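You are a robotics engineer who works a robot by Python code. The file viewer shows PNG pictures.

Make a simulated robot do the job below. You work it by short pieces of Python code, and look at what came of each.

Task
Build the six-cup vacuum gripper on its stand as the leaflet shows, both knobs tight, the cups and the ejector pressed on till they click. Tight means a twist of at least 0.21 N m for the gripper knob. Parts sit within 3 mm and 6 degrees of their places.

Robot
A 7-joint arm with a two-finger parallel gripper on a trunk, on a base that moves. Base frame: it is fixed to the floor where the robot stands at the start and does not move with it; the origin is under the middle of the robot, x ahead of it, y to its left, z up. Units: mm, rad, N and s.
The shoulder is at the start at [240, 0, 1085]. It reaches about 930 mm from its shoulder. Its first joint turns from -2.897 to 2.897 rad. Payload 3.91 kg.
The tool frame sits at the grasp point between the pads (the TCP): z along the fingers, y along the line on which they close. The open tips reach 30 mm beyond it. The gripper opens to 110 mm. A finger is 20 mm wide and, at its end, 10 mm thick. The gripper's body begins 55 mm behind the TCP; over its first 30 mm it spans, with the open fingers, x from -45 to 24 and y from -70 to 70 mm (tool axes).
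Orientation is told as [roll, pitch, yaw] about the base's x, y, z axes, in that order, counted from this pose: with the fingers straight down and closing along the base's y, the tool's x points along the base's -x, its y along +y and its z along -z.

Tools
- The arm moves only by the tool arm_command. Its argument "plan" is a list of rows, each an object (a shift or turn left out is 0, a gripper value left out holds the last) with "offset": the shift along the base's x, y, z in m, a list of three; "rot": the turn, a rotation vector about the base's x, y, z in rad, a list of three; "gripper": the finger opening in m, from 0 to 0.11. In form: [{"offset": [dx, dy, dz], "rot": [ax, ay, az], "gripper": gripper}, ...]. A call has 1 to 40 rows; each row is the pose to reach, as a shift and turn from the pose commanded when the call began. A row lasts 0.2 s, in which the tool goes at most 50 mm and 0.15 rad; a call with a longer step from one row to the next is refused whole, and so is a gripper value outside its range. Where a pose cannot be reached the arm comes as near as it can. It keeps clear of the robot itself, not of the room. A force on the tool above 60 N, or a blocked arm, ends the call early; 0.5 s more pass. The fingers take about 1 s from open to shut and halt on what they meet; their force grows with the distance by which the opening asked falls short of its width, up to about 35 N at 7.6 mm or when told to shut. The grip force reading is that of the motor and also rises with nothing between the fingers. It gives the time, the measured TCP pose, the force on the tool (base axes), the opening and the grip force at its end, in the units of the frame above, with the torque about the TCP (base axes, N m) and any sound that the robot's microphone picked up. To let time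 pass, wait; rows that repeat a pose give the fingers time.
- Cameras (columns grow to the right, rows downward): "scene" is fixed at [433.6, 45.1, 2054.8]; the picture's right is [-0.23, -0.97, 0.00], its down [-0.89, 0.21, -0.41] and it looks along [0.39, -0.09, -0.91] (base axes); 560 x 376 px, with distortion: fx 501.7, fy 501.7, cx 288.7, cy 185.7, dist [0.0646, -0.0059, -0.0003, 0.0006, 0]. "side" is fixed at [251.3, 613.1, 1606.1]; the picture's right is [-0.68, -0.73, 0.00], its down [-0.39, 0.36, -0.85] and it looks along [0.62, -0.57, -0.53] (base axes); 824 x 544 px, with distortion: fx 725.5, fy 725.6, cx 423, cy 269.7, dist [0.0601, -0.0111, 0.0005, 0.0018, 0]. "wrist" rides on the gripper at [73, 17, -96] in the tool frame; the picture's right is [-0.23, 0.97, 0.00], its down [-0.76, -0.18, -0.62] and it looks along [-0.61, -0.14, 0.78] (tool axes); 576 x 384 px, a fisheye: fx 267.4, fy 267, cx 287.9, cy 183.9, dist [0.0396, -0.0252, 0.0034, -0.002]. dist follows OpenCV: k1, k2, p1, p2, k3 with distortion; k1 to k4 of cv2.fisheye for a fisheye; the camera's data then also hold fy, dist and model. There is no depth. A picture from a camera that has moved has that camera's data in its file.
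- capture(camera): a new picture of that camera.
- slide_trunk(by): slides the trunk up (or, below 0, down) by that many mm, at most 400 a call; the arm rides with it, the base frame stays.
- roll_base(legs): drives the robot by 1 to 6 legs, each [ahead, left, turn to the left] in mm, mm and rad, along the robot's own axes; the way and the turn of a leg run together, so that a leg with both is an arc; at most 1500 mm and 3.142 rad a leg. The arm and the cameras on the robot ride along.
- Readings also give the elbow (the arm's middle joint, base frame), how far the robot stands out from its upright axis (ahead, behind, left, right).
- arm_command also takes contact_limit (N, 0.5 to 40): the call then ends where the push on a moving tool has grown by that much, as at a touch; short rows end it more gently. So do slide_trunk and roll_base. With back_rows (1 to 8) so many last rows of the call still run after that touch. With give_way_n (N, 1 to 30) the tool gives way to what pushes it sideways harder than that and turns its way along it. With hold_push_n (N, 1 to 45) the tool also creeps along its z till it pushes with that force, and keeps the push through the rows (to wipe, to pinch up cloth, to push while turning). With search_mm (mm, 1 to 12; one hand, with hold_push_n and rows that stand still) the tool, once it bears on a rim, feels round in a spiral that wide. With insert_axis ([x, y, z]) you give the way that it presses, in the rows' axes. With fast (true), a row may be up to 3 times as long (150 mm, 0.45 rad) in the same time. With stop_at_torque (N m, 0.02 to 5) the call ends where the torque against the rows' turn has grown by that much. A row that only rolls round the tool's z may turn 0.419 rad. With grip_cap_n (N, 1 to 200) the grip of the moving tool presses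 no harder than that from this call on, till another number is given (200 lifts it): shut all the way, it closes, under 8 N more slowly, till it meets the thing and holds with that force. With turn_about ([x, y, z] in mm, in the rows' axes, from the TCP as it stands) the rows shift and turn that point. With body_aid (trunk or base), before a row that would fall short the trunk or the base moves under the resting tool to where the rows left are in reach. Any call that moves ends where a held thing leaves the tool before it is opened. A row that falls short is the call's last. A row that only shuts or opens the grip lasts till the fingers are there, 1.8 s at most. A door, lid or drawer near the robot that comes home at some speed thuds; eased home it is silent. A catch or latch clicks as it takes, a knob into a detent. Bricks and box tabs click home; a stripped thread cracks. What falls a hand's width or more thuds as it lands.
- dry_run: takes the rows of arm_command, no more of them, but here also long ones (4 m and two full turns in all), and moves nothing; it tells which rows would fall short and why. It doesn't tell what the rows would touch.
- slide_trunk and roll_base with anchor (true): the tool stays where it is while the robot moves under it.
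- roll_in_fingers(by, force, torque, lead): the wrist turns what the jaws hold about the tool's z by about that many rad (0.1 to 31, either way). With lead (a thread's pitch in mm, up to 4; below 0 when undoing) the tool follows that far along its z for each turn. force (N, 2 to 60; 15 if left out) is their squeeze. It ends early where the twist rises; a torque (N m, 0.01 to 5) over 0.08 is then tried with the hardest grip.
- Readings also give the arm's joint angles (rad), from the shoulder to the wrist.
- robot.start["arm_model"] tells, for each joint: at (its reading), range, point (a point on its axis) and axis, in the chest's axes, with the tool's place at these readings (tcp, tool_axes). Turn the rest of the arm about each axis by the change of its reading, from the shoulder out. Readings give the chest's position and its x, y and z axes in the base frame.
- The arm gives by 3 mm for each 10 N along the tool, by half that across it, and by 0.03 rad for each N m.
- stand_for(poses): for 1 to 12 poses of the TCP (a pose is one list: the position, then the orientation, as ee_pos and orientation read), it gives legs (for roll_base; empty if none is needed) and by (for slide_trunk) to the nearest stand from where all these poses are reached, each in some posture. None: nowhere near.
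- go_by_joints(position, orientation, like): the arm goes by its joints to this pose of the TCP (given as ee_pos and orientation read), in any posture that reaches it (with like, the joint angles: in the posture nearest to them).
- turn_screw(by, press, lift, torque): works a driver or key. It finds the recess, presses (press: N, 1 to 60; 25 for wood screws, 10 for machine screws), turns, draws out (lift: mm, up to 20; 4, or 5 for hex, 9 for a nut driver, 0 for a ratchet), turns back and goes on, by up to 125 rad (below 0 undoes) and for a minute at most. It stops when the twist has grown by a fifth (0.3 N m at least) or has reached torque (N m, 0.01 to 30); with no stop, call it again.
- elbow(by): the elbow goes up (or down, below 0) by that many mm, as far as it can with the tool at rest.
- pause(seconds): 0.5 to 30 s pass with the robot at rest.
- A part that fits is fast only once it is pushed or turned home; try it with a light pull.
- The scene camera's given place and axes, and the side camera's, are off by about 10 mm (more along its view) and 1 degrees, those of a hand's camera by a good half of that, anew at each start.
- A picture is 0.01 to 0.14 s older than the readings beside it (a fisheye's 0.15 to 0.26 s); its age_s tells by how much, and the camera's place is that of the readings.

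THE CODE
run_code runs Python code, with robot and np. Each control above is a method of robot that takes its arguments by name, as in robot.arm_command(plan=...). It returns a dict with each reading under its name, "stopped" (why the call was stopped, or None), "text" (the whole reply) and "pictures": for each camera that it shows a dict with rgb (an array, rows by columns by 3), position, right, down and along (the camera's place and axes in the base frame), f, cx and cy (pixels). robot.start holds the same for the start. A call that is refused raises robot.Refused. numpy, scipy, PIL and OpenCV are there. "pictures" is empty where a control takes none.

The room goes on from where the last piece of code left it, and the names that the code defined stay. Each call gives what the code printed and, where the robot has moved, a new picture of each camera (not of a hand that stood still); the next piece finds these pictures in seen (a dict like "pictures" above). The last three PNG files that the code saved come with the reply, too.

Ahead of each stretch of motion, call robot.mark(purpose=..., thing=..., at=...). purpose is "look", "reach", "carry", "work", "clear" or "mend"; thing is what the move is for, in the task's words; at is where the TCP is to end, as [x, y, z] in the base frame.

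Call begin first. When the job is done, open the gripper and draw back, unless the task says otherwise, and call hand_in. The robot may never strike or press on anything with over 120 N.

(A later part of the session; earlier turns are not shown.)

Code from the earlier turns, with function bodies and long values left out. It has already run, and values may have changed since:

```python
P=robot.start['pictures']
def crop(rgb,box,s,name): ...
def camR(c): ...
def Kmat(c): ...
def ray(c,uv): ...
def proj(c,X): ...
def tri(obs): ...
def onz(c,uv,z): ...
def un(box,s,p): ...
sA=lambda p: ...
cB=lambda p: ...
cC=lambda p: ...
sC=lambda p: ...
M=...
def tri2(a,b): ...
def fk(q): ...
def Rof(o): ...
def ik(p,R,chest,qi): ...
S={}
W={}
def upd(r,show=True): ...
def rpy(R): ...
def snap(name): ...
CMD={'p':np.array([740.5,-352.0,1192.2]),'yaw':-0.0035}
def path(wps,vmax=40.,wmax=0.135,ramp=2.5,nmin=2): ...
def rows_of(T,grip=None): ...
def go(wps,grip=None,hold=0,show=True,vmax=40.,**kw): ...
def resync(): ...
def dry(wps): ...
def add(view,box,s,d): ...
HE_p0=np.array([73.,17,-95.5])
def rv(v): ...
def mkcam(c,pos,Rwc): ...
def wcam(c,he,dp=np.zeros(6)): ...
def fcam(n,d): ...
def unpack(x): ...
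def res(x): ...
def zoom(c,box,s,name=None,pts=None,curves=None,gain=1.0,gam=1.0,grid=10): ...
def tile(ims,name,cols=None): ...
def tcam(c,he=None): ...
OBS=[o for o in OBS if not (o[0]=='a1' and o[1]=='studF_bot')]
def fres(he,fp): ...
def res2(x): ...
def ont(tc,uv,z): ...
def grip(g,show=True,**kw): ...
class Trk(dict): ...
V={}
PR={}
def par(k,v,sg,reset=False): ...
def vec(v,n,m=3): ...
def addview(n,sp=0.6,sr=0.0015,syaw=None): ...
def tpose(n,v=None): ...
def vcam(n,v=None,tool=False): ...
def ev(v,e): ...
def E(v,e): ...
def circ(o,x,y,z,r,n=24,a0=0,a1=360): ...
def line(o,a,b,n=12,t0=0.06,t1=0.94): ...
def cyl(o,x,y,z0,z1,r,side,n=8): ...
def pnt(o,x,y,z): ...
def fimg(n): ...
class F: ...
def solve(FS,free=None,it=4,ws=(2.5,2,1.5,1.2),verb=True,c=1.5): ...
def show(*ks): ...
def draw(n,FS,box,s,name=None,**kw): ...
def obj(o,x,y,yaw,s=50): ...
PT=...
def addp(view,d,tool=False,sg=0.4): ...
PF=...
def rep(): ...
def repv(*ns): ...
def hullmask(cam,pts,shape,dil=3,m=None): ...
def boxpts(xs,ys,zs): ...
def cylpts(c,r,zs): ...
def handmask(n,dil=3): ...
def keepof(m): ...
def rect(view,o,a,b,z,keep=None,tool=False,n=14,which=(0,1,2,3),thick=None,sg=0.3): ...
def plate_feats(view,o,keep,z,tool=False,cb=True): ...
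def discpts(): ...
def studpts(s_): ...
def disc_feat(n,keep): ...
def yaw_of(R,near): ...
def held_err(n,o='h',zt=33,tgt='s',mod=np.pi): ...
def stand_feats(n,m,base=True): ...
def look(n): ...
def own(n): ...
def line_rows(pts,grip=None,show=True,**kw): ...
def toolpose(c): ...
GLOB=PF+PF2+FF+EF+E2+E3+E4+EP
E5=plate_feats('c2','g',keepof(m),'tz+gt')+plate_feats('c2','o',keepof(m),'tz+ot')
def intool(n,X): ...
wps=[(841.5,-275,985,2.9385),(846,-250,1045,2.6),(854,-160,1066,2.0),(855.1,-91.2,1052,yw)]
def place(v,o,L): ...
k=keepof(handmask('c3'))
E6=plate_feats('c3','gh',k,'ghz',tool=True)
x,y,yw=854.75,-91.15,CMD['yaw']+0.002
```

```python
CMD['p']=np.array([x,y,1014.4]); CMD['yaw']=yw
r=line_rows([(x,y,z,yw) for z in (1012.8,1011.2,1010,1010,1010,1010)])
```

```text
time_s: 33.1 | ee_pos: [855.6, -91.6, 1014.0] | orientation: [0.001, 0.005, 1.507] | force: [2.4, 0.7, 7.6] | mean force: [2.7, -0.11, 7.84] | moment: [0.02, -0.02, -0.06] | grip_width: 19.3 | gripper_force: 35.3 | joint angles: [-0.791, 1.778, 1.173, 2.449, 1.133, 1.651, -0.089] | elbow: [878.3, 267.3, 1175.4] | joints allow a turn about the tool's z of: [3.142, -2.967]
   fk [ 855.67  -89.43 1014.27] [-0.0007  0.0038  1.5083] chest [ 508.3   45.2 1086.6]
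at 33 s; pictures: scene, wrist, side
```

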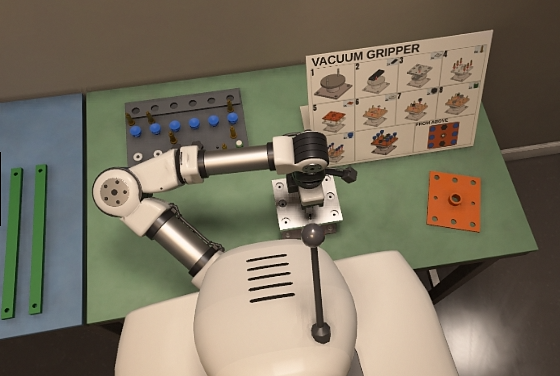

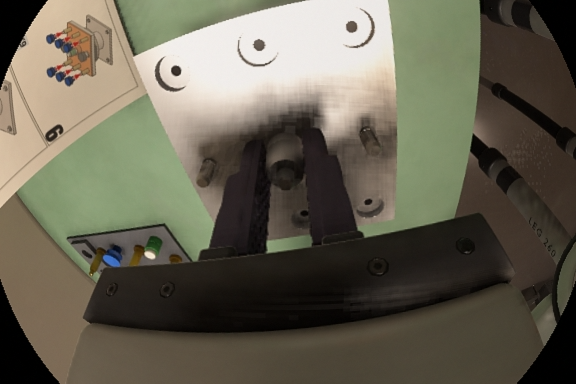

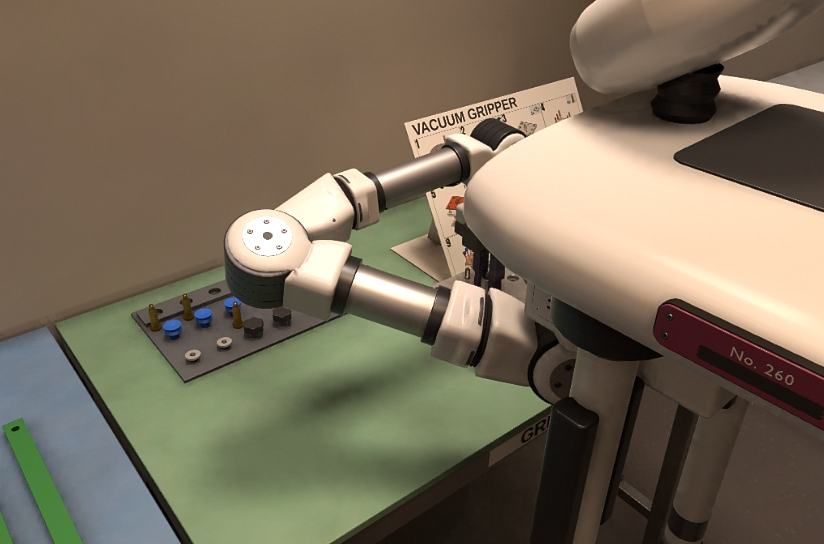

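```python
look('c5')
# bottom edges tell the table's height in the cameras' own measure
EB=[F(n,line('g',('ga','gb','tzb'),('ga','-gb','tzb'),14),'gbottom') for n in ('b1','b2','b3')]
EB+=[F('a5',line('q',('pa','pb','tzb'),('pa','-pb','tzb'),10,.1,.9),'qb'),F('a5',line('q',('pa','pb','tz+pt'),('pa','-pb','tz+pt'),10,.1,.9),'qt')]
par('tzb',899,3,True)
GLOB=GLOB+E5+EB
solve(GLOB,ws=(2,1.2),it=3); show('tzb','tz','gt','pt','ot','tt','sbt','sdz','stz','hp0','hp1','hp2','sx','sy','syaw','tx','ty','tyaw')
cs,cd=vcam('scene'),vcam('side')
X2={k:tri([(cs,a),(cd,b)])[0] for k,(a,b) in M.items()}
for k in X2:
    if k[0] in 'swkec' or k.startswith(('leaf','tray')): print(k,X2[k].round(1))
print('table far left',tri([(cs,(87,93)),(cd,(56,323))])[0], 'back edge',onz(cs,(300,64.5),900))
print('floor line',onz(cs,(503,161),0),onz(cs,(558,153.5),0))
cw=vcam('start'); print(onz(cw,(200,196),0),onz(cw,(215,194),0))
zoom(P['scene'],(440,120,560,200),6,'a.png')
```

```text
n 2244 median |res| px 0.129
tzb=898.45(0.61)  tz=900.05(0.46)  gt=10.01(0.64)  pt=9.84(0.64)  ot=3.34(0.65)  tt=2.05(0.80)  sbt=4.94(0.65)  sdz=957.73(0.60)  stz=998.26(0.63)  hp0=-1.17(0.35)  hp1=-0.12(0.21)  hp2=2.28(0.58)  sx=855.08(0.42)  sy=-91.27(0.32)  syaw=-0.0636(0.0018)  tx=1058.34(1.13)  ty=318.11(0.95)  tyaw=-0.0646(0.0025)
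studF_top [901.1 -95.5 998. ]
studN_top [811.9 -89.1 997.7]
studF_bot [899.9 -94.1 958.7]
studN_bot [809.7 -88.  959.4]
trayNL [1058.9  318.   901.7]
trayNR [1040.1    9.6  901.6]
trayFL [1268.6  304.7  900.3]
w1 [1092.   286.8  914. ]
w2 [1089.1  236.7  913.7]
k1 [1083.3  186.6  928.2]
k2 [1080.8  136.7  927.9]
ej [1067.4   30.6  926.8]
c1 [1161.1  281.6  927.4]
c2 [1158.   232.2  927.2]
c3 [1154.4  182.2  927.7]
c4 [1151.9  132.5  926.7]
c5 [1148.3   82.8  927.2]
c6 [1145.5   32.5  926.5]
s1t [1202.   292.9  946.6]
s2t [1195.2  241.3  946.3]
s3t [1123.5  193.3  946.1]
s4t [1184.5   32.4  946.2]
s5t [1104.3   39.4  946.8]
s6t [1060.2   68.4  944.8]
s1b [1199.8  293.6  905.7]
s2b [1193.2  242.6  905.6]
s3b [1121.8  194.2  905.6]
s4b [1183.2   33.7  905.6]
s5b [1100.8   41.2  908.3]
s6b [1056.8   69.8  907.2]
sphF [925.7 178.3 909.8]
sphN [868.4 247.1 908.7]
leafTL [1113.4 -149.1 1161.4]
leafTR [1082.8 -564.9 1163.2]
leafBR [ 934.  -555.3  902.3]
table far left [1323.9377  400.203   897.0936] back edge [1285.2874 -183.6121  900.    ]
floor line [ 1216.7628 -1128.7392     0.    ] [ 1196.4011 -1379.0559     0.    ]
[ 1263.4022 -1179.4843     0.    ] [ 1269.8108 -1071.8466     0.    ]
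at 33 s; pictures: a.png
```

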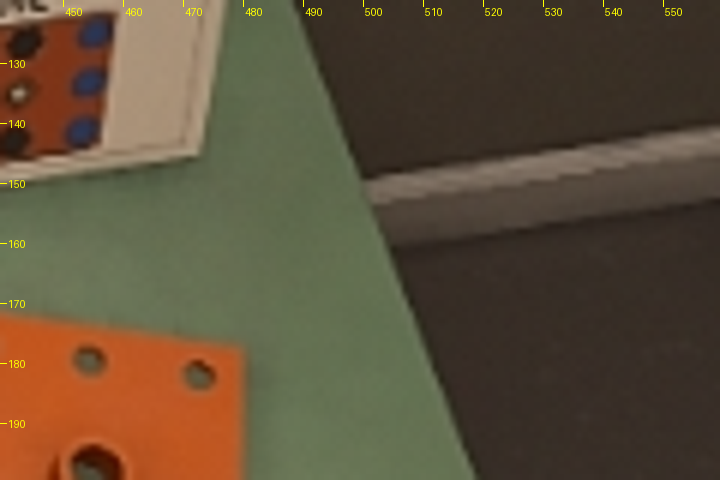

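```python
PR['tz']=(900,0.1); PR['fz']=(28.3,1.0); PR['tzb']=(900,0.1); PR['gt']=(12,2); PR['pt']=(12,2); PR['ot']=(5,2)
solve(GLOB,ws=(1.2,),it=3); show('tzb','tz','gt','pt','ot','tt','sbt','sdz','stz','hp0','hp1','hp2','sx','sy','syaw','tx','ty','tyaw','fz')
cs,cd=vcam('scene'),vcam('side')
X2={k:tri([(cs,a),(cd,b)])[0] for k,(a,b) in M.items()}
robot.mark(purpose='clear',thing='grey plate',at=[855,-91,1060])
r=line_rows([(x,y,1012.3,yw)]*3,grip=34,show=False)
robot.mark(purpose='reach',thing='stem',at=[1058,68,950])
YW=V['syaw']+np.pi
r=go([(856,-90,1052,yw+0.05),(930,-20,1075,2.1),(1030,55,1040,2.8),(1058,68,995,YW)],grip=34,hold=2)
look('d1'); zoom(W['d1'],(0,0,576,280),2.8,'a.png',gam=0.8)
```

```text
n 2243 median |res| px 0.129
tzb=899.9965(0.0990)  tz=899.9990(0.0994)  gt=11.60(0.18)  pt=11.49(0.21)  ot=4.94(0.21)  tt=3.54(0.56)  sbt=6.53(0.21)  sdz=959.28(0.22)  stz=999.81(0.35)  hp0=-1.32(0.35)  hp1=-0.15(0.21)  hp2=0.66(0.43)  sx=854.90(0.43)  sy=-91.19(0.32)  syaw=-0.0635(0.0018)  tx=1058.25(1.14)  ty=318.38(0.95)  tyaw=-0.0645(0.0025)  fz=28.00(0.61)
time_s: 37.4 | ee_pos: [1057.6, 67.9, 994.0] | orientation: [0.004, 0.001, 3.082] | force: [0.3, -0.5, -0.4] | mean force: [0.02, -0.24, -0.12] | moment: [-0.01, 0.01, -0.01] | grip_width: 34.3 | gripper_force: 0.1 | joint angles: [-1.07, 1.843, 1.456, 1.944, 1.276, 1.573, -0.834] | elbow: [804.5, 328.5, 1189.6] | joints allow a turn about the tool's z of: [3.84, -2.269]
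   fk [1058.28   70.47  994.22] [0.0018 0.0018 3.0813] chest [ 508.5   45.1 1086.5]
at 37 s; pictures: scene, wrist, side, a.png
```

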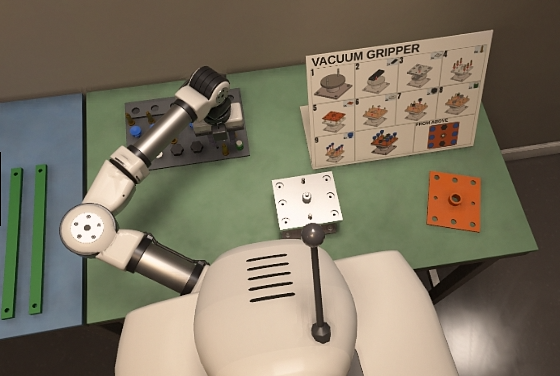

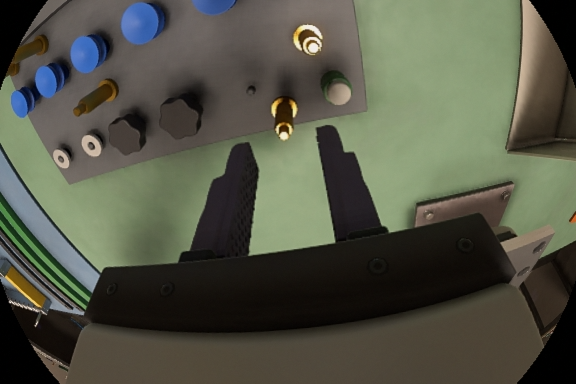

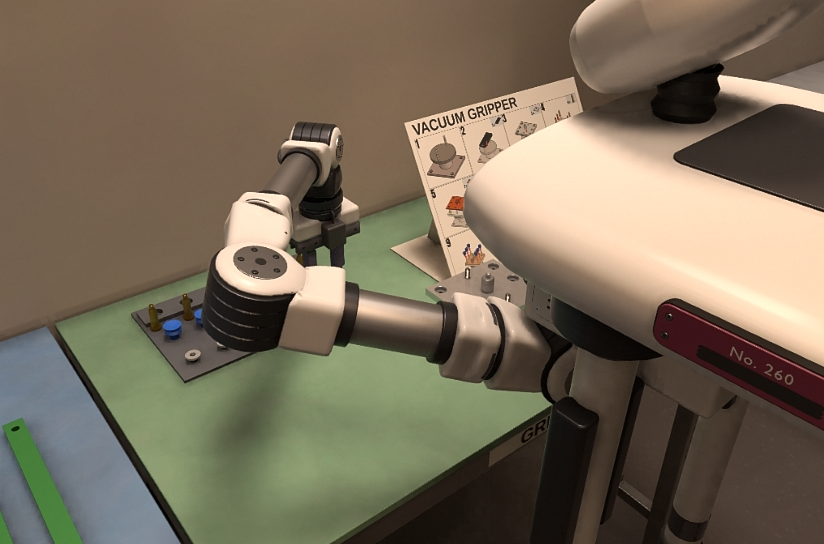

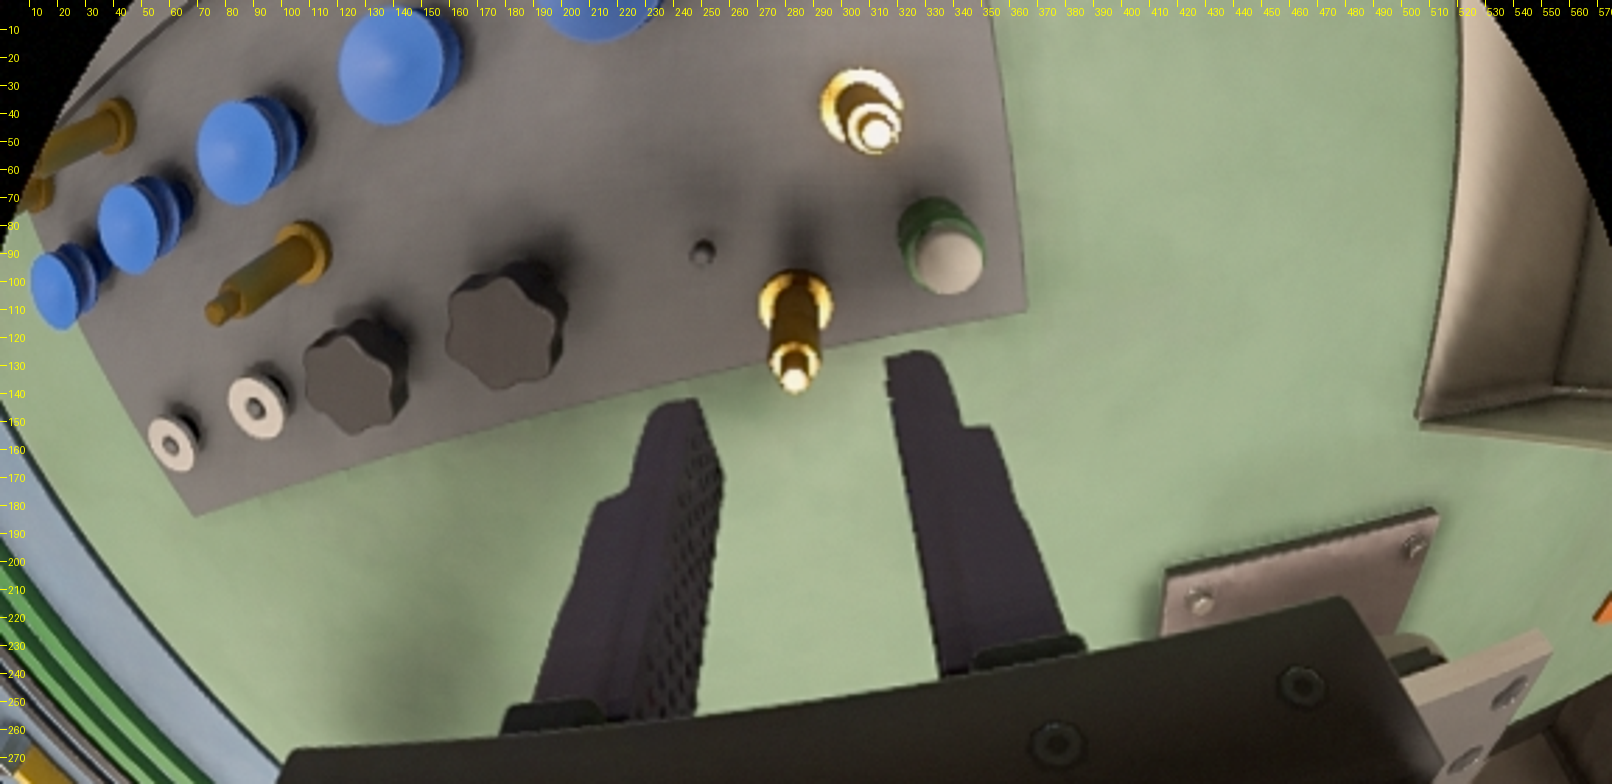

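```python
tile([zoom(W['d1'],(262,88,308,146),10,gam=0.7),zoom(W['d1'],(284,14,330,72),10,gam=0.7),zoom(W['d1'],(65,68,125,126),10,gam=0.6)],'a.png')
tile([zoom(W['d1'],(312,60,362,118),9,gam=0.7),zoom(W['d1'],(150,85,215,145),9,gam=0.6),zoom(W['d1'],(45,120,110,180),9,gam=0.8)],'b.png')
```

```text
at 37 s; pictures: a.png, b.png
```

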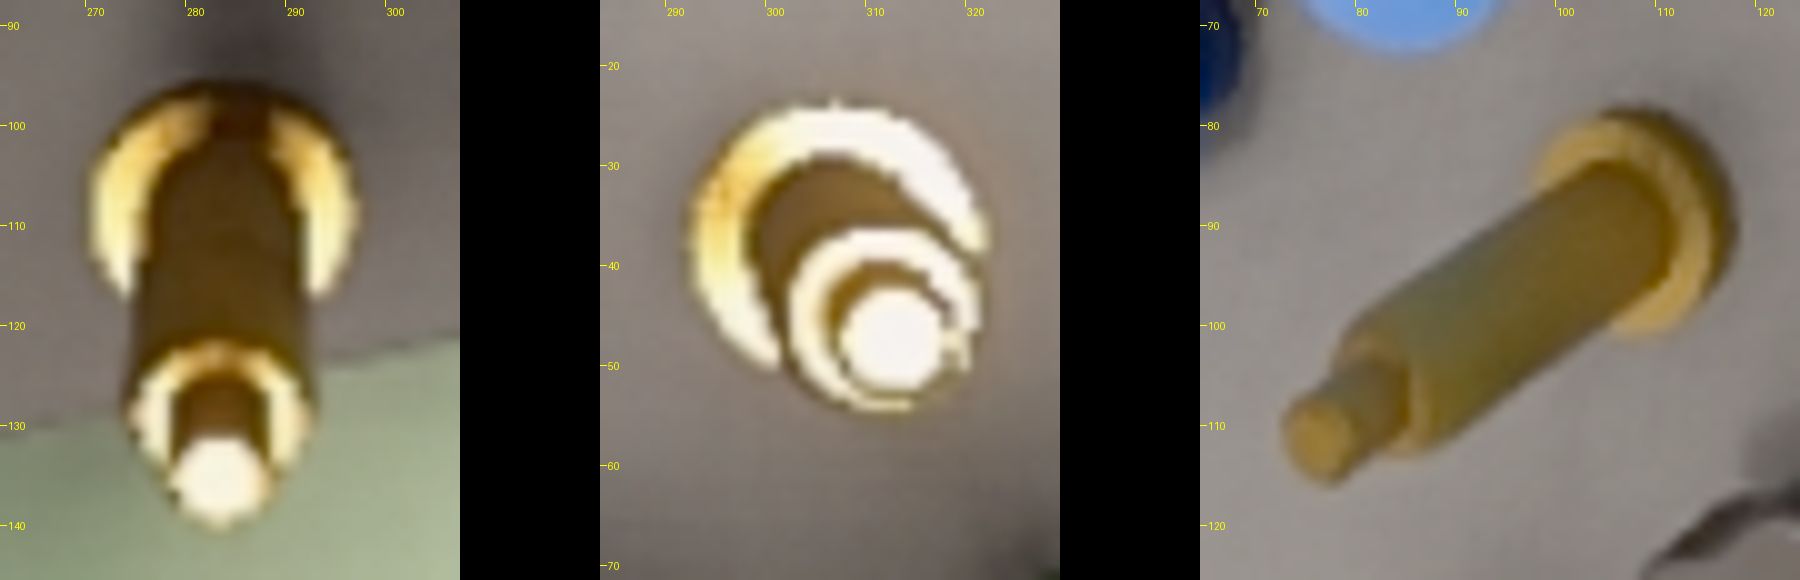

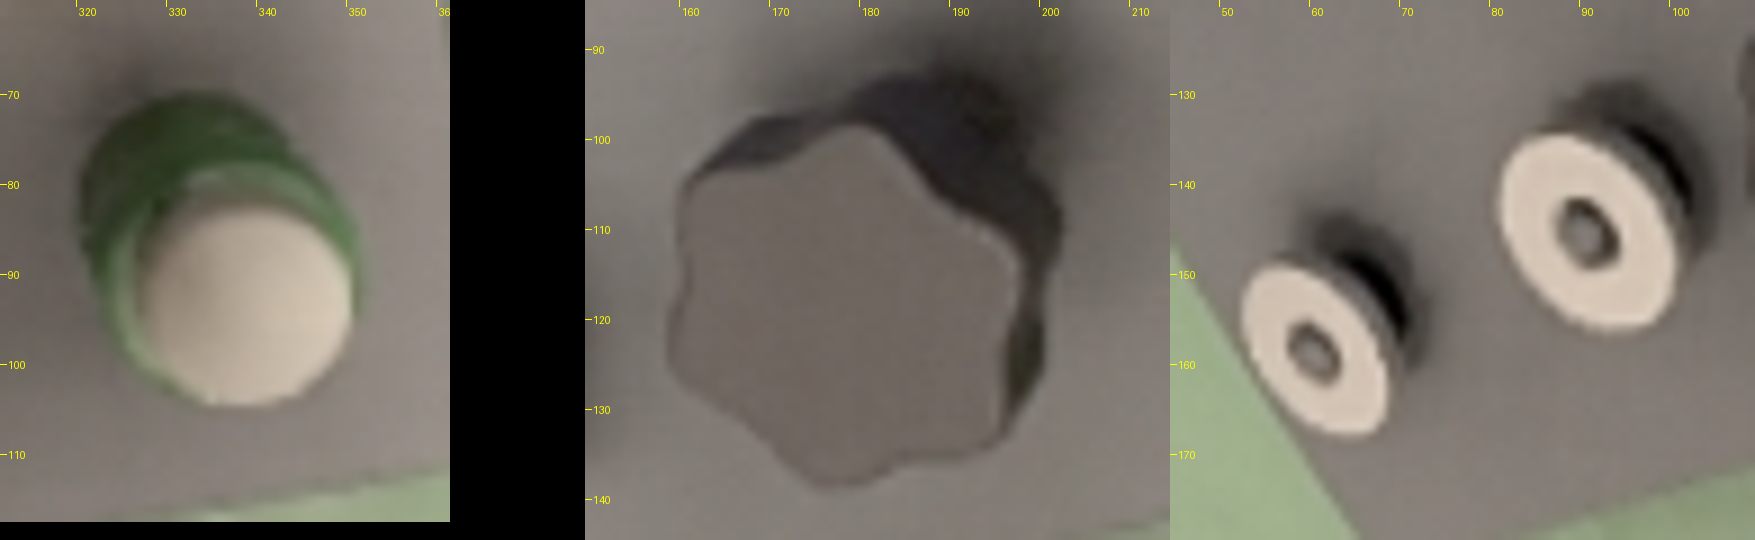

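```python
def robj(o,x,y,s=20): par(o+'x',x,s,True); par(o+'y',y,s,True); par(o+'yaw',0,0,True)
for k,(m,s_) in dict(mfr=(9.3,1),mfh=(5,2),msr=(5.6,1),msh=(35,5),mnr=(2.7,1),mnh=(44,5),wr=(12,2),wz=(916,3),kz=(930,3),ez=(929,3),cz=(929,3),cr=(14,2),er=(7,2)).items(): par(k,m,s_,True)
for i in range(1,7): robj('m%d'%i,*X2['s%db'%i][:2]); robj('c%d'%i,*X2['c%d'%i][:2])
for o in ('w1','w2','k1','k2','ej'): robj(o,*X2[o][:2])
ZT='tz+tt'
for i in range(1,7): PT['s%dt'%i]=pnt('m%d'%i,0,0,ZT+'+mnh'); PT['c%d'%i]=pnt('c%d'%i,0,0,'cz')
PT.update(w1=pnt('w1',0,0,'wz'),w2=pnt('w2',0,0,'wz'),k1=pnt('k1',0,0,'kz'),k2=pnt('k2',0,0,'kz'),ej=pnt('ej',0,0,'ez'))
TP=[F(v_,PT[k],k,uv=np.array(uv),sg=0.5 if k[0]=='s' else 0.35) for v_,k,uv in OBS if k in PT and (k[0] in 'wkc' or k=='ej' or (k[0]=='s' and k[1].isdigit())) and v_ in('scene','side','a3')]
TP+=[F('d1',PT[k],k,uv=np.array(uv,float),sg=.4) for k,uv in dict(s6t=(283.4,135.5),s5t=(312.5,47.3),s3t=(76.5,111.5),trayNL=(69,183.8),trayNR=(366.2,110.7),baseFL=(415.5,203.5),baseFR=(513.3,183),w1=(60.6,158.4),w2=(91,145.3),k2=(178.7,118.3),ej=(339,93.4)).items()]
TP+=[F('d1',pnt(o,0,0,ZT+'+'+h),uv=np.array(uv),sg=.5) for o,h,uv in [('m6','msh',(283.4,130)),('m6','mfh',(283.7,108.8)),('m5','msh',(311.8,45.3)),('m5','mfh',(307,38)),('m3','msh',(83.3,107)),('m3','mfh',(106.3,90.3))]]
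gl=lambda k: k[:2] in('m1','m2','m3','m4','m5','m6','w1','w2','k1','k2','ej','tx','ty','ta','tb','tt','wz','kz','ez','cz','mf','ms','mn','wr','cr','er') or (k[0]=='c' and k[-1] in 'xy' and k[1].isdigit()) or k.startswith('d1')
TF=[f for f in PF if f.tag.startswith('tray')]
solve(TP+TF,free=gl,ws=(2,),c=3); show('mfh','msh','mnh','tt','wz','kz','ez','cz')
def facing(n,o,tool=False):
    cam=vcam(n,tool=tool); d=cam['position'][:2]-[V[o+'x'],V[o+'y']]; return np.degrees(np.arctan2(d[1],d[0])-V[o+'yaw'])
def stem_feats(n,o,z0=ZT,tool=False,keep=None,bottom=True):
    a=facing(n,o,tool); sg='-' if tool else '+'
    out=[F(n,circ(o,0,0,z0+sg+'mnh','mnr',16),'top',tool,keep=keep)]
    out+=[F(n,cyl(o,0,0,z0+sg+'14',z0+sg+'(msh-4)','msr',s_,8),'shaft',tool,keep=keep) for s_ in (-1,1)]
    out+=[F(n,circ(o,0,0,z0+sg+'mfh','mfr',7,a+s_*80,a+s_*125),'flange',tool,keep=keep) for s_ in (-1,1)]
    if bottom: out+=[F(n,circ(o,0,0,z0,'mfr',12,a-60,a+60),'fbot',tool,keep=keep)]
    return out
k=keepof(handmask('d1'))
E7=stem_feats('d1','m6')+stem_feats('d1','m3')+stem_feats('d1','m5')[:1]+stem_feats('d1','m5')[3:5]
E7+=[F('d1',line('t',(0,0,ZT),(0,'-tb',ZT),30),'tedge',keep=k),F('d1',line('t',(0,'-tb',ZT),(90,'-tb',ZT),12),'tedge')]
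E7+=[F('d1',circ(o,0,0,'wz','wr',20),'w') for o in ('w1','w2')]+[F('d1',circ('c%d'%i,0,0,'cz','cr',14,facing('d1','c%d'%i)+90,facing('d1','c%d'%i)+270),'c') for i in (1,2,3,4)]
solve(TP+TF+E7,free=gl,ws=(2.5,1.5,1.2)); 
GLOB2=GLOB+TP+E7
solve(GLOB2,ws=(1.2,),it=3)
show('mfr','mfh','msr','msh','mnr','mnh','tt','wz','wr','kz','ez','cz','cr'); show('hp0','hp1','hp2','sx','sy','syaw'); repv('d1')
for o in ['m%d'%i for i in range(1,7)]+['c%d'%i for i in range(1,7)]+['w1','w2','k1','k2','ej']: show(o+'x',o+'y')
print(intool('d1',[V['m6x'],V['m6y'],920]),tpose('d1')[0],CMD)
draw('d1',TP+E7,(0,0,380,190),4,'a.png',gam=0.8)
```

```text
n 128 median |res| px 0.155
mfh=5.22(0.72)  msh=37.80(0.61)  mnh=45.28(0.44)  tt=3.90(0.28)  wz=915.57(0.31)  kz=928.75(0.46)  ez=929.06(0.56)  cz=928.68(0.51)
n 404 median |res| px 0.114
n 2624 median |res| px 0.125
mfr=9.12(0.05)  mfh=4.69(0.34)  msr=5.92(0.04)  msh=36.80(0.53)  mnr=2.53(0.03)  mnh=45.23(0.19)  tt=4.34(0.41)  wz=915.80(0.42)  wr=10.96(0.06)  kz=928.74(0.56)  ez=928.88(0.63)  cz=929.14(0.43)  cr=13.39(0.08)
hp0=-1.43(0.35)  hp1=-0.09(0.19)  hp2=0.73(0.38)  sx=855.00(0.41)  sy=-91.26(0.29)  syaw=-0.0643(0.0016)
d1 [-0.23  0.04 -0.16] [-0.0007 -0.0004 -0.0017]
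m1x=1200.60(1.32)  m1y=292.94(0.99)
m2x=1193.23(1.33)  m2y=241.34(0.97)
m3x=1121.92(0.67)  m3y=195.05(0.60)
m4x=1182.58(1.27)  m4y=32.93(0.99)
m5x=1102.52(0.56)  m5y=40.19(0.44)
m6x=1057.87(0.55)  m6y=69.32(0.42)
c1x=1160.80(0.80)  c1y=281.35(0.75)
c2x=1157.54(0.74)  c2y=231.93(0.67)
c3x=1154.37(0.69)  c3y=182.11(0.59)
c4x=1151.15(0.65)  c4y=132.33(0.54)
c5x=1147.82(0.97)  c5y=82.71(0.75)
c6x=1144.32(0.96)  c6y=32.83(0.75)
w1x=1091.18(0.75)  w1y=286.66(0.70)
w2x=1087.94(0.69)  w2y=236.79(0.62)
k1x=1084.86(1.11)  k1y=186.04(0.76)
k2x=1082.15(0.66)  k2y=136.03(0.56)
ejx=1066.55(0.59)  ejy=30.55(0.46)
[ 0.2136 -1.3771 73.938 ] [1057.4631   68.2173  993.9418] {'p': array([1058.,   68.,  995.]), 'yaw': 3.078104546470147}
at 37 s; pictures: a.png
```

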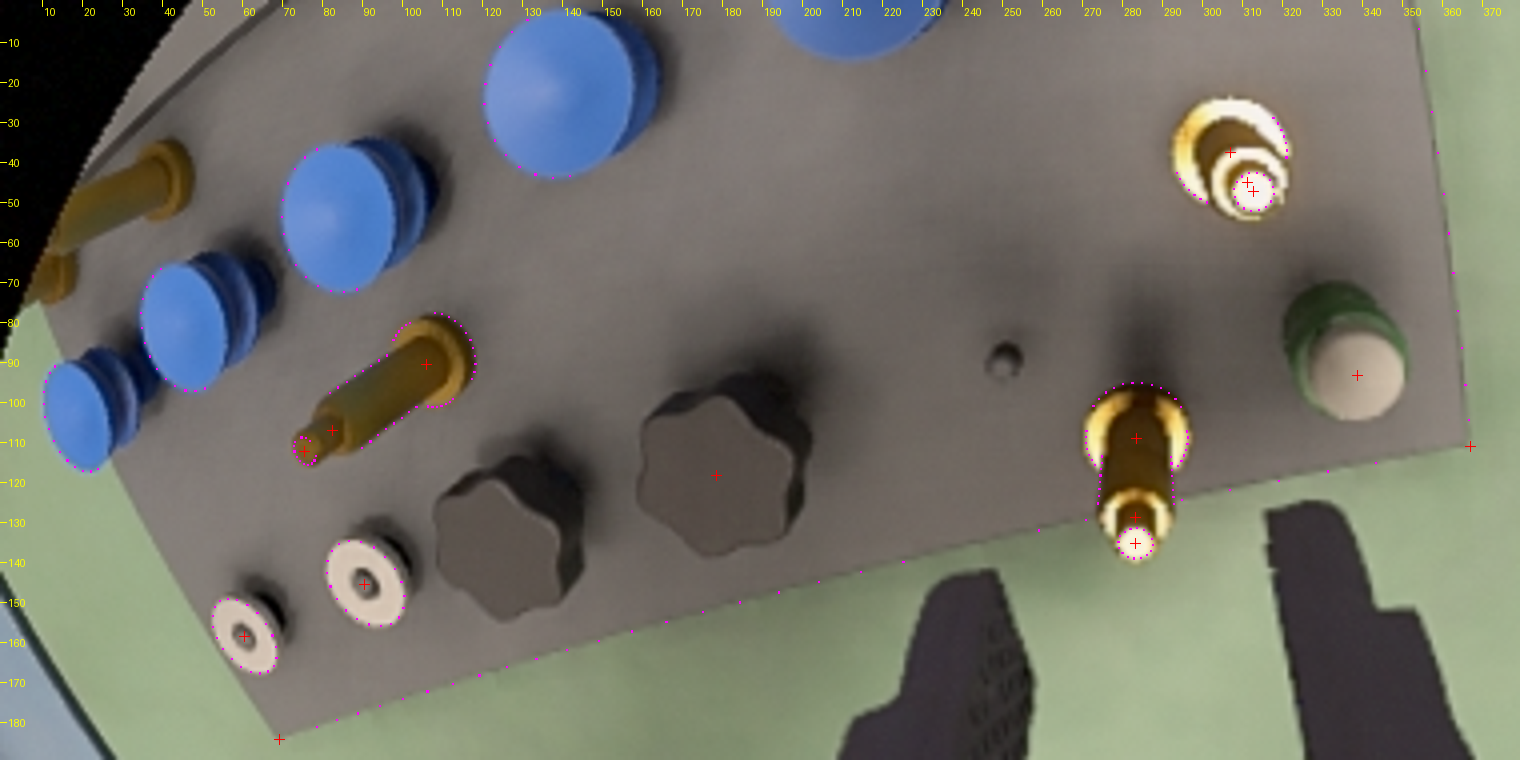

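```python
obj('gs',V['sx'],V['sy'],V['syaw'],1); PR['gsyaw']=(V['syaw'],0.01); par('gsz',983.7,0.5,True)
def track_err(n):
    p,R=tpose(n); return p-W[n]['cmd']
def fit_stem_tool(n,zb,x0=0,y0=0,ws=(4,2,1.2),fixz=0.4,bottom=True):
    robj('mh',x0,y0,5); par('mhz',zb,fixz,True)
    fs=stem_feats(n,'mh','mhz',tool=True,keep=keepof(handmask(n,0)) if W[n]['gw']>20 else None,bottom=bottom)
    if W[n]['gw']<20: fs=[f for f in fs if f.tag!='shaft']
    solve(fs,free=lambda k:k.startswith('mh'),ws=ws,verb=False); return fs
def pick_stem(i,n,hover,yaw):
    o='m%d'%i; e=track_err(hover); tx,ty=V[o+'x']-0.5*e[0],V[o+'y']-0.5*e[1]
    robot.mark(purpose='reach',thing='stem',at=[V[o+'x'],V[o+'y'],948])
    go([(tx,ty,948.5,yaw)],grip=26,hold=2,vmax=25,show=False); look(n)
    t=intool(n,[V[o+'x'],V[o+'y'],904.2]); fs=fit_stem_tool(n,t[2],t[0],t[1])
    rr=np.concatenate([f.res(V)*f.sg for f in fs]); print('expected',t.round(2),'seen',V['mhx'],V['mhy'],V['mhz'],'n',len(rr),'med',np.median(np.abs(rr)),'force',S['force'])
    return fs,(abs(V['mhx'])<2 and abs(V['mhy'])<1.5 and len(rr)>35 and np.median(np.abs(rr))<0.4)
SLOTS=[place(V,'gs',[[sx*V['cbx'],sy*V['cby'],0]])[0][:2] for sy in (-1,1) for sx in (-1,0,1)]; print(SLOTS)
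def carry_stem(slot,n,yaw=None):
    yaw=YW if yaw is None else yaw
    p=CMD['p'].copy(); y0=CMD['yaw']; t=np.array(slot)
    robot.mark(purpose='carry',thing='stem',at=[float(t[0]),float(t[1]),1022])
    d=t-p[:2]; L=np.linalg.norm(d); u=d/L
    wps=[(p[0],p[1],1000,y0),(*(p[:2]+u*min(70,L*.3)),1062,y0+(yaw-y0)*.3),(*(t-u*45),1082,yaw),(t[0]-0.3,t[1],1040,yaw)]
    wps.insert(3,(t[0]-0.3-u[0]*3,t[1]-u[1]*3,1068,yaw))
    go(wps,hold=2); look(n)
fs,ok=pick_stem(6,'d2','d1',YW)
im1=draw('d2',fs,(235,95,335,205),7,gam=0.7)
if ok:
    grip(0)
    if 9<S['grip_width']<13:
        carry_stem(SLOTS[0],'d3')
        tile([im1,zoom(W['d3'],(235,95,335,205),7,gam=0.7)],'a.png'); zoom(W['d3'],(0,0,576,280),2.8,'b.png',gam=0.8)
else: im1.save('a.png')
```

```text
[array([ 807.0367, -144.176 ]), array([ 851.4119, -147.0332]), array([ 895.7872, -149.8905]), array([814.2195, -32.6236]), array([858.5947, -35.4809]), array([902.97  , -38.3382])]
expected [ 0.14 -0.16 43.63] seen 0.9883422024192425 -0.26368482736868876 42.86342420565104 n 56 med 0.18265859532744388 force [ 0.8 -0.7 -0.1]
time_s: 39.7 | ee_pos: [1057.6, 69.3, 948.2] | orientation: [0.002, 0.001, 3.082] | force: [0.1, 0.7, 1.2] | mean force: [-0.27, -0.13, 0.11] | moment: [0.0, 0.02, -0.02] | grip_width: 10.4 | gripper_force: 35.1 | joint angles: [-1.068, 1.782, 1.531, 1.977, 1.361, 1.522, -0.852] | elbow: [809.4, 335.3, 1163.2] | joints allow a turn about the tool's z of: [3.84, -2.269]
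   fk [1057.77   71.39  948.72] [0.0013 0.0011 3.0815] chest [ 508.5   45.1 1086.4]
time_s: 43.0 | ee_pos: [807.5, -145.2, 1039.5] | orientation: [0.004, 0.001, 3.082] | force: [0.1, 0.3, 0.0] | mean force: [-0.38, -0.2, -0.64] | moment: [0.01, -0.01, -0.03] | grip_width: 10.4 | gripper_force: 35.2 | joint angles: [-0.59, 1.895, 1.114, 2.436, 1.021, 1.597, -1.871] | elbow: [906.2, 201.2, 1217.3] | joints allow a turn about the tool's z of: [5.061, -1.222]
   fk [ 807.09 -142.88 1039.8 ] [0.0032 0.0021 3.0787] chest [ 508.6   45.1 1086.5]
at 43 s; pictures: scene, wrist, side, a.png, b.png
```

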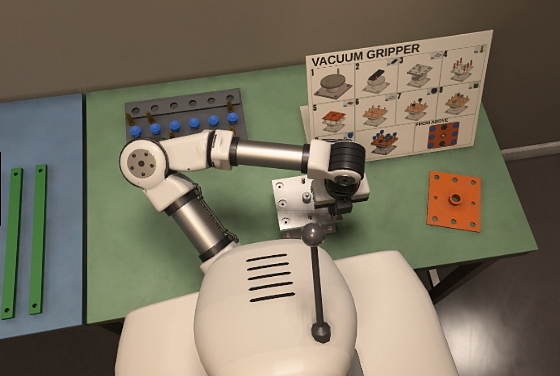

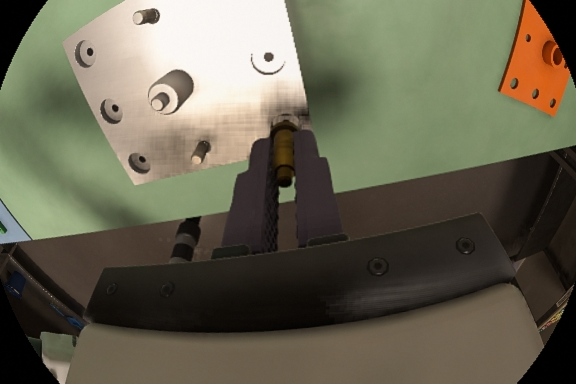

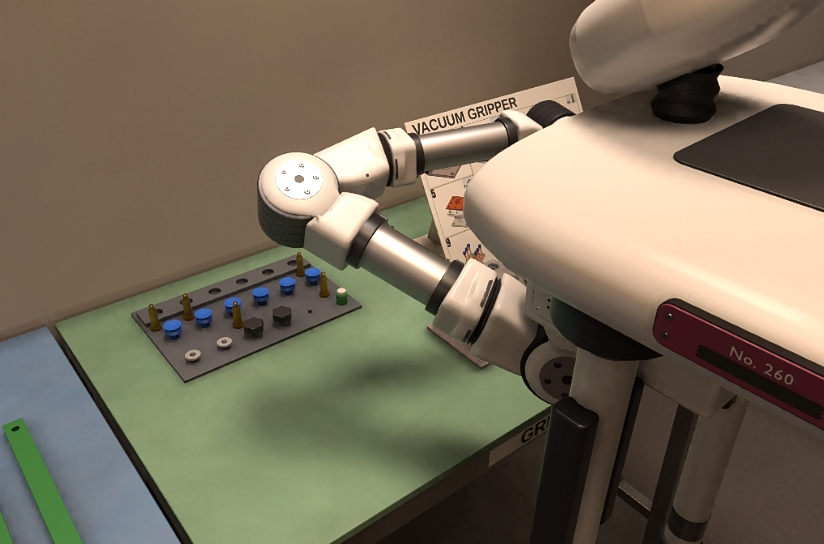

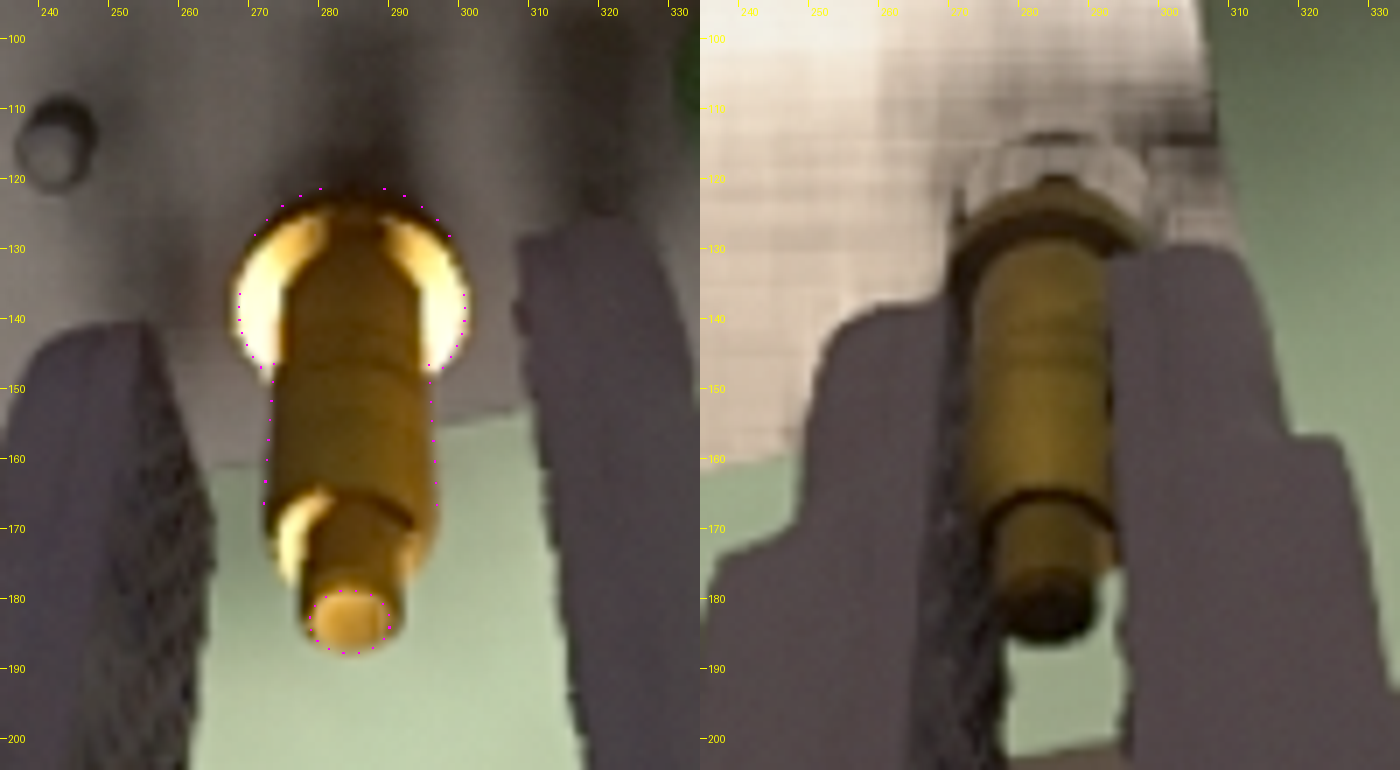

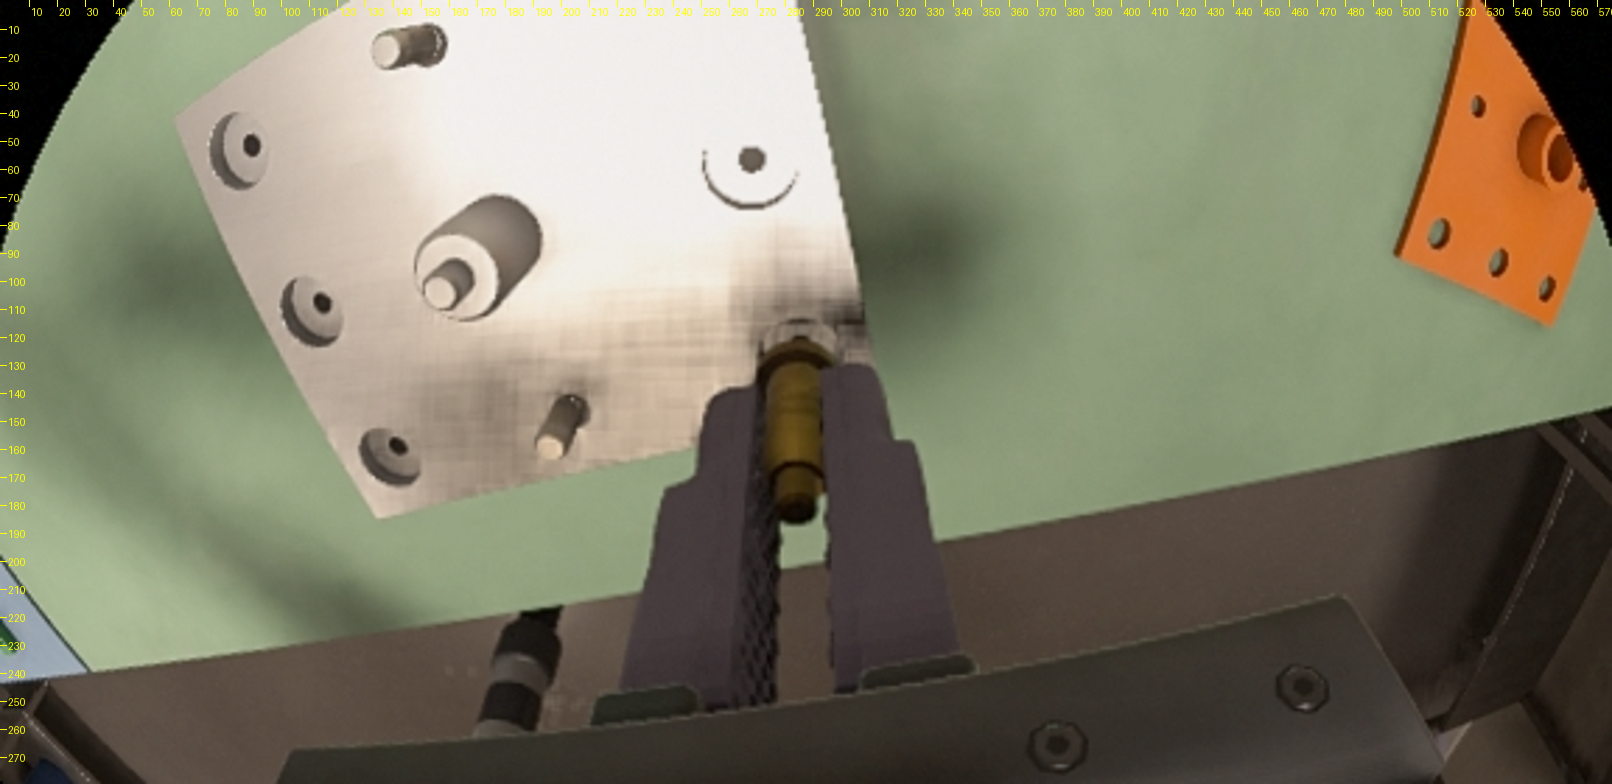

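```python
PLACED=[]
def plate_mask(n):
    cam=vcam(n); m=handmask(n); sh=m.shape
    hullmask(cam,cylpts((V['gsx'],V['gsy']),10,(984,1015)),sh,2,m)
    for s_ in (-1,1): hullmask(cam,cylpts(place(V,'s',[[s_*45,0,0]])[0],4.4,(984,1000)),sh,2,m)
    for q in PLACED: hullmask(cam,cylpts(q,10,(984,))+cylpts(q,6,(1023,)),sh,2,m)
    hullmask(vcam(n,tool=True),cylpts((0.5,0),10,(44,36)),sh,2,m)
    return m
def gs_feats(n):
    k=keepof(plate_mask(n))
    out=rect(n,'gs','ga','gb','gsz',k,thick=12,n=20)
    out+=[F(n,circ('gs',x,y,'gsz-cbd','cbh',8),'cbh',keep=k,thr=0.06) for x in ('-cbx',0,'cbx') for y in ('cby','-cby')]
    for x in (-1,0,1):
        for y in (-1,1):
            q=place(V,'gs',[[x*V['cbx'],y*V['cby'],0]])[0]; d=q[:2]-vcam(n)['position'][:2]; a=np.degrees(np.arctan2(d[1],d[0])-V['gsyaw'])
            if np.linalg.norm(d)>60: out.append(F(n,circ('gs','%d*cbx'%x,'%d*cby'%y,'gsz','cbr',9,a-60,a+60),'cbr',keep=k,thr=0.06))
    kh=keepof(handmask(n))
    out+=[F(n,circ('s',x,0,'stz','stt',10),'studtop',keep=kh,thr=0.05) for x in ('hs','-hs')]
    out+=plate_feats(n,'o',kh,'tz+ot')
    return out
V['cbr']=9.8
E8=gs_feats('d3'); solve(E8,free=own('d3'),ws=(4,2.5)); solve(E8,free=lambda k:own('d3')(k) or k.startswith('gs') or k=='cbr',ws=(1.5,1.2))
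show('gsx','gsy','gsyaw','gsz','cbr','sx','sy','syaw'); repv('d3')
par('mnR',3.5,0.3,True)
def held_stem(n,zb,x0=1.0,y0=-0.15):
    robj('mh',x0,y0,2); PR['mhy']=(y0,0.3); par('mhz',zb,0.15,True); a=facing(n,'mh',True)
    fs=[F(n,circ('mh',0,0,'mhz','mfr',14,a-65,a+55),'fbot',True),F(n,circ('mh',0,0,'mhz-mfh','mfr',12,a-60,a+50),'ftop',True),
        F(n,circ('mh',0,0,'mhz-mnh+0.5',3.05,8,a+125,a+235),'tip',True)]
    solve(fs,free=lambda k:k.startswith('mh'),ws=(2,1.2),verb=False); return fs
fs=held_stem('d3',43.7); show('mhx','mhy','mhz')
for f in fs: print(f.tag,(f.res(V)*f.sg).round(2))
def stem_err(n,j):
    p,R=tpose(n); b=p+R@[V['mhx'],V['mhy'],V['mhz']]
    q=place(V,'gs',[[(j%3-1)*V['cbx'],(j//3*2-1)*V['cby'],0]])[0]
    return q[:2]-b[:2],b[2],q[:2]
print(stem_err('d3',0),track_err('d3'))
draw('d3',fs+E8,(255,100,315,195),10,'a.png',gam=0.7); draw('d3',E8,(50,0,330,200),5,'b.png')
```

```text
n 187 median |res| px 0.173
n 187 median |res| px 0.11
gsx=854.29(0.09)  gsy=-91.86(0.12)  gsyaw=-0.0645(0.0008)  gsz=983.04(0.20)  cbr=9.37(0.07)  sx=855.00(0.41)  sy=-91.26(0.29)  syaw=-0.0643(0.0016)
d3 [-0.07 -0.01  0.15] [-0.0003 -0.0004  0.0012]
mhx=0.71(0.08)  mhy=-0.47(0.06)  mhz=43.7513(0.1280)
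fbot [ 0.36 -0.44 -0.18 -0.13 -0.09  0.16  1.34 -0.83  0.18  0.03 -0.24 -0.18]
ftop [ 0.79  1.31  0.    0.05 -0.22  0.01 -0.11 -0.03 -0.25 -0.06  0.11  0.14]
tip [ 0.06 -0.19 -0.21 -0.04 -0.01  0.08 -0.04 -0.35]
(array([-1.3814, -0.033 ]), np.float64(995.9279451943604), array([ 806.3156, -144.7656])) [ 0.1262 -0.8245 -0.3212]
at 43 s; pictures: a.png, b.png
```

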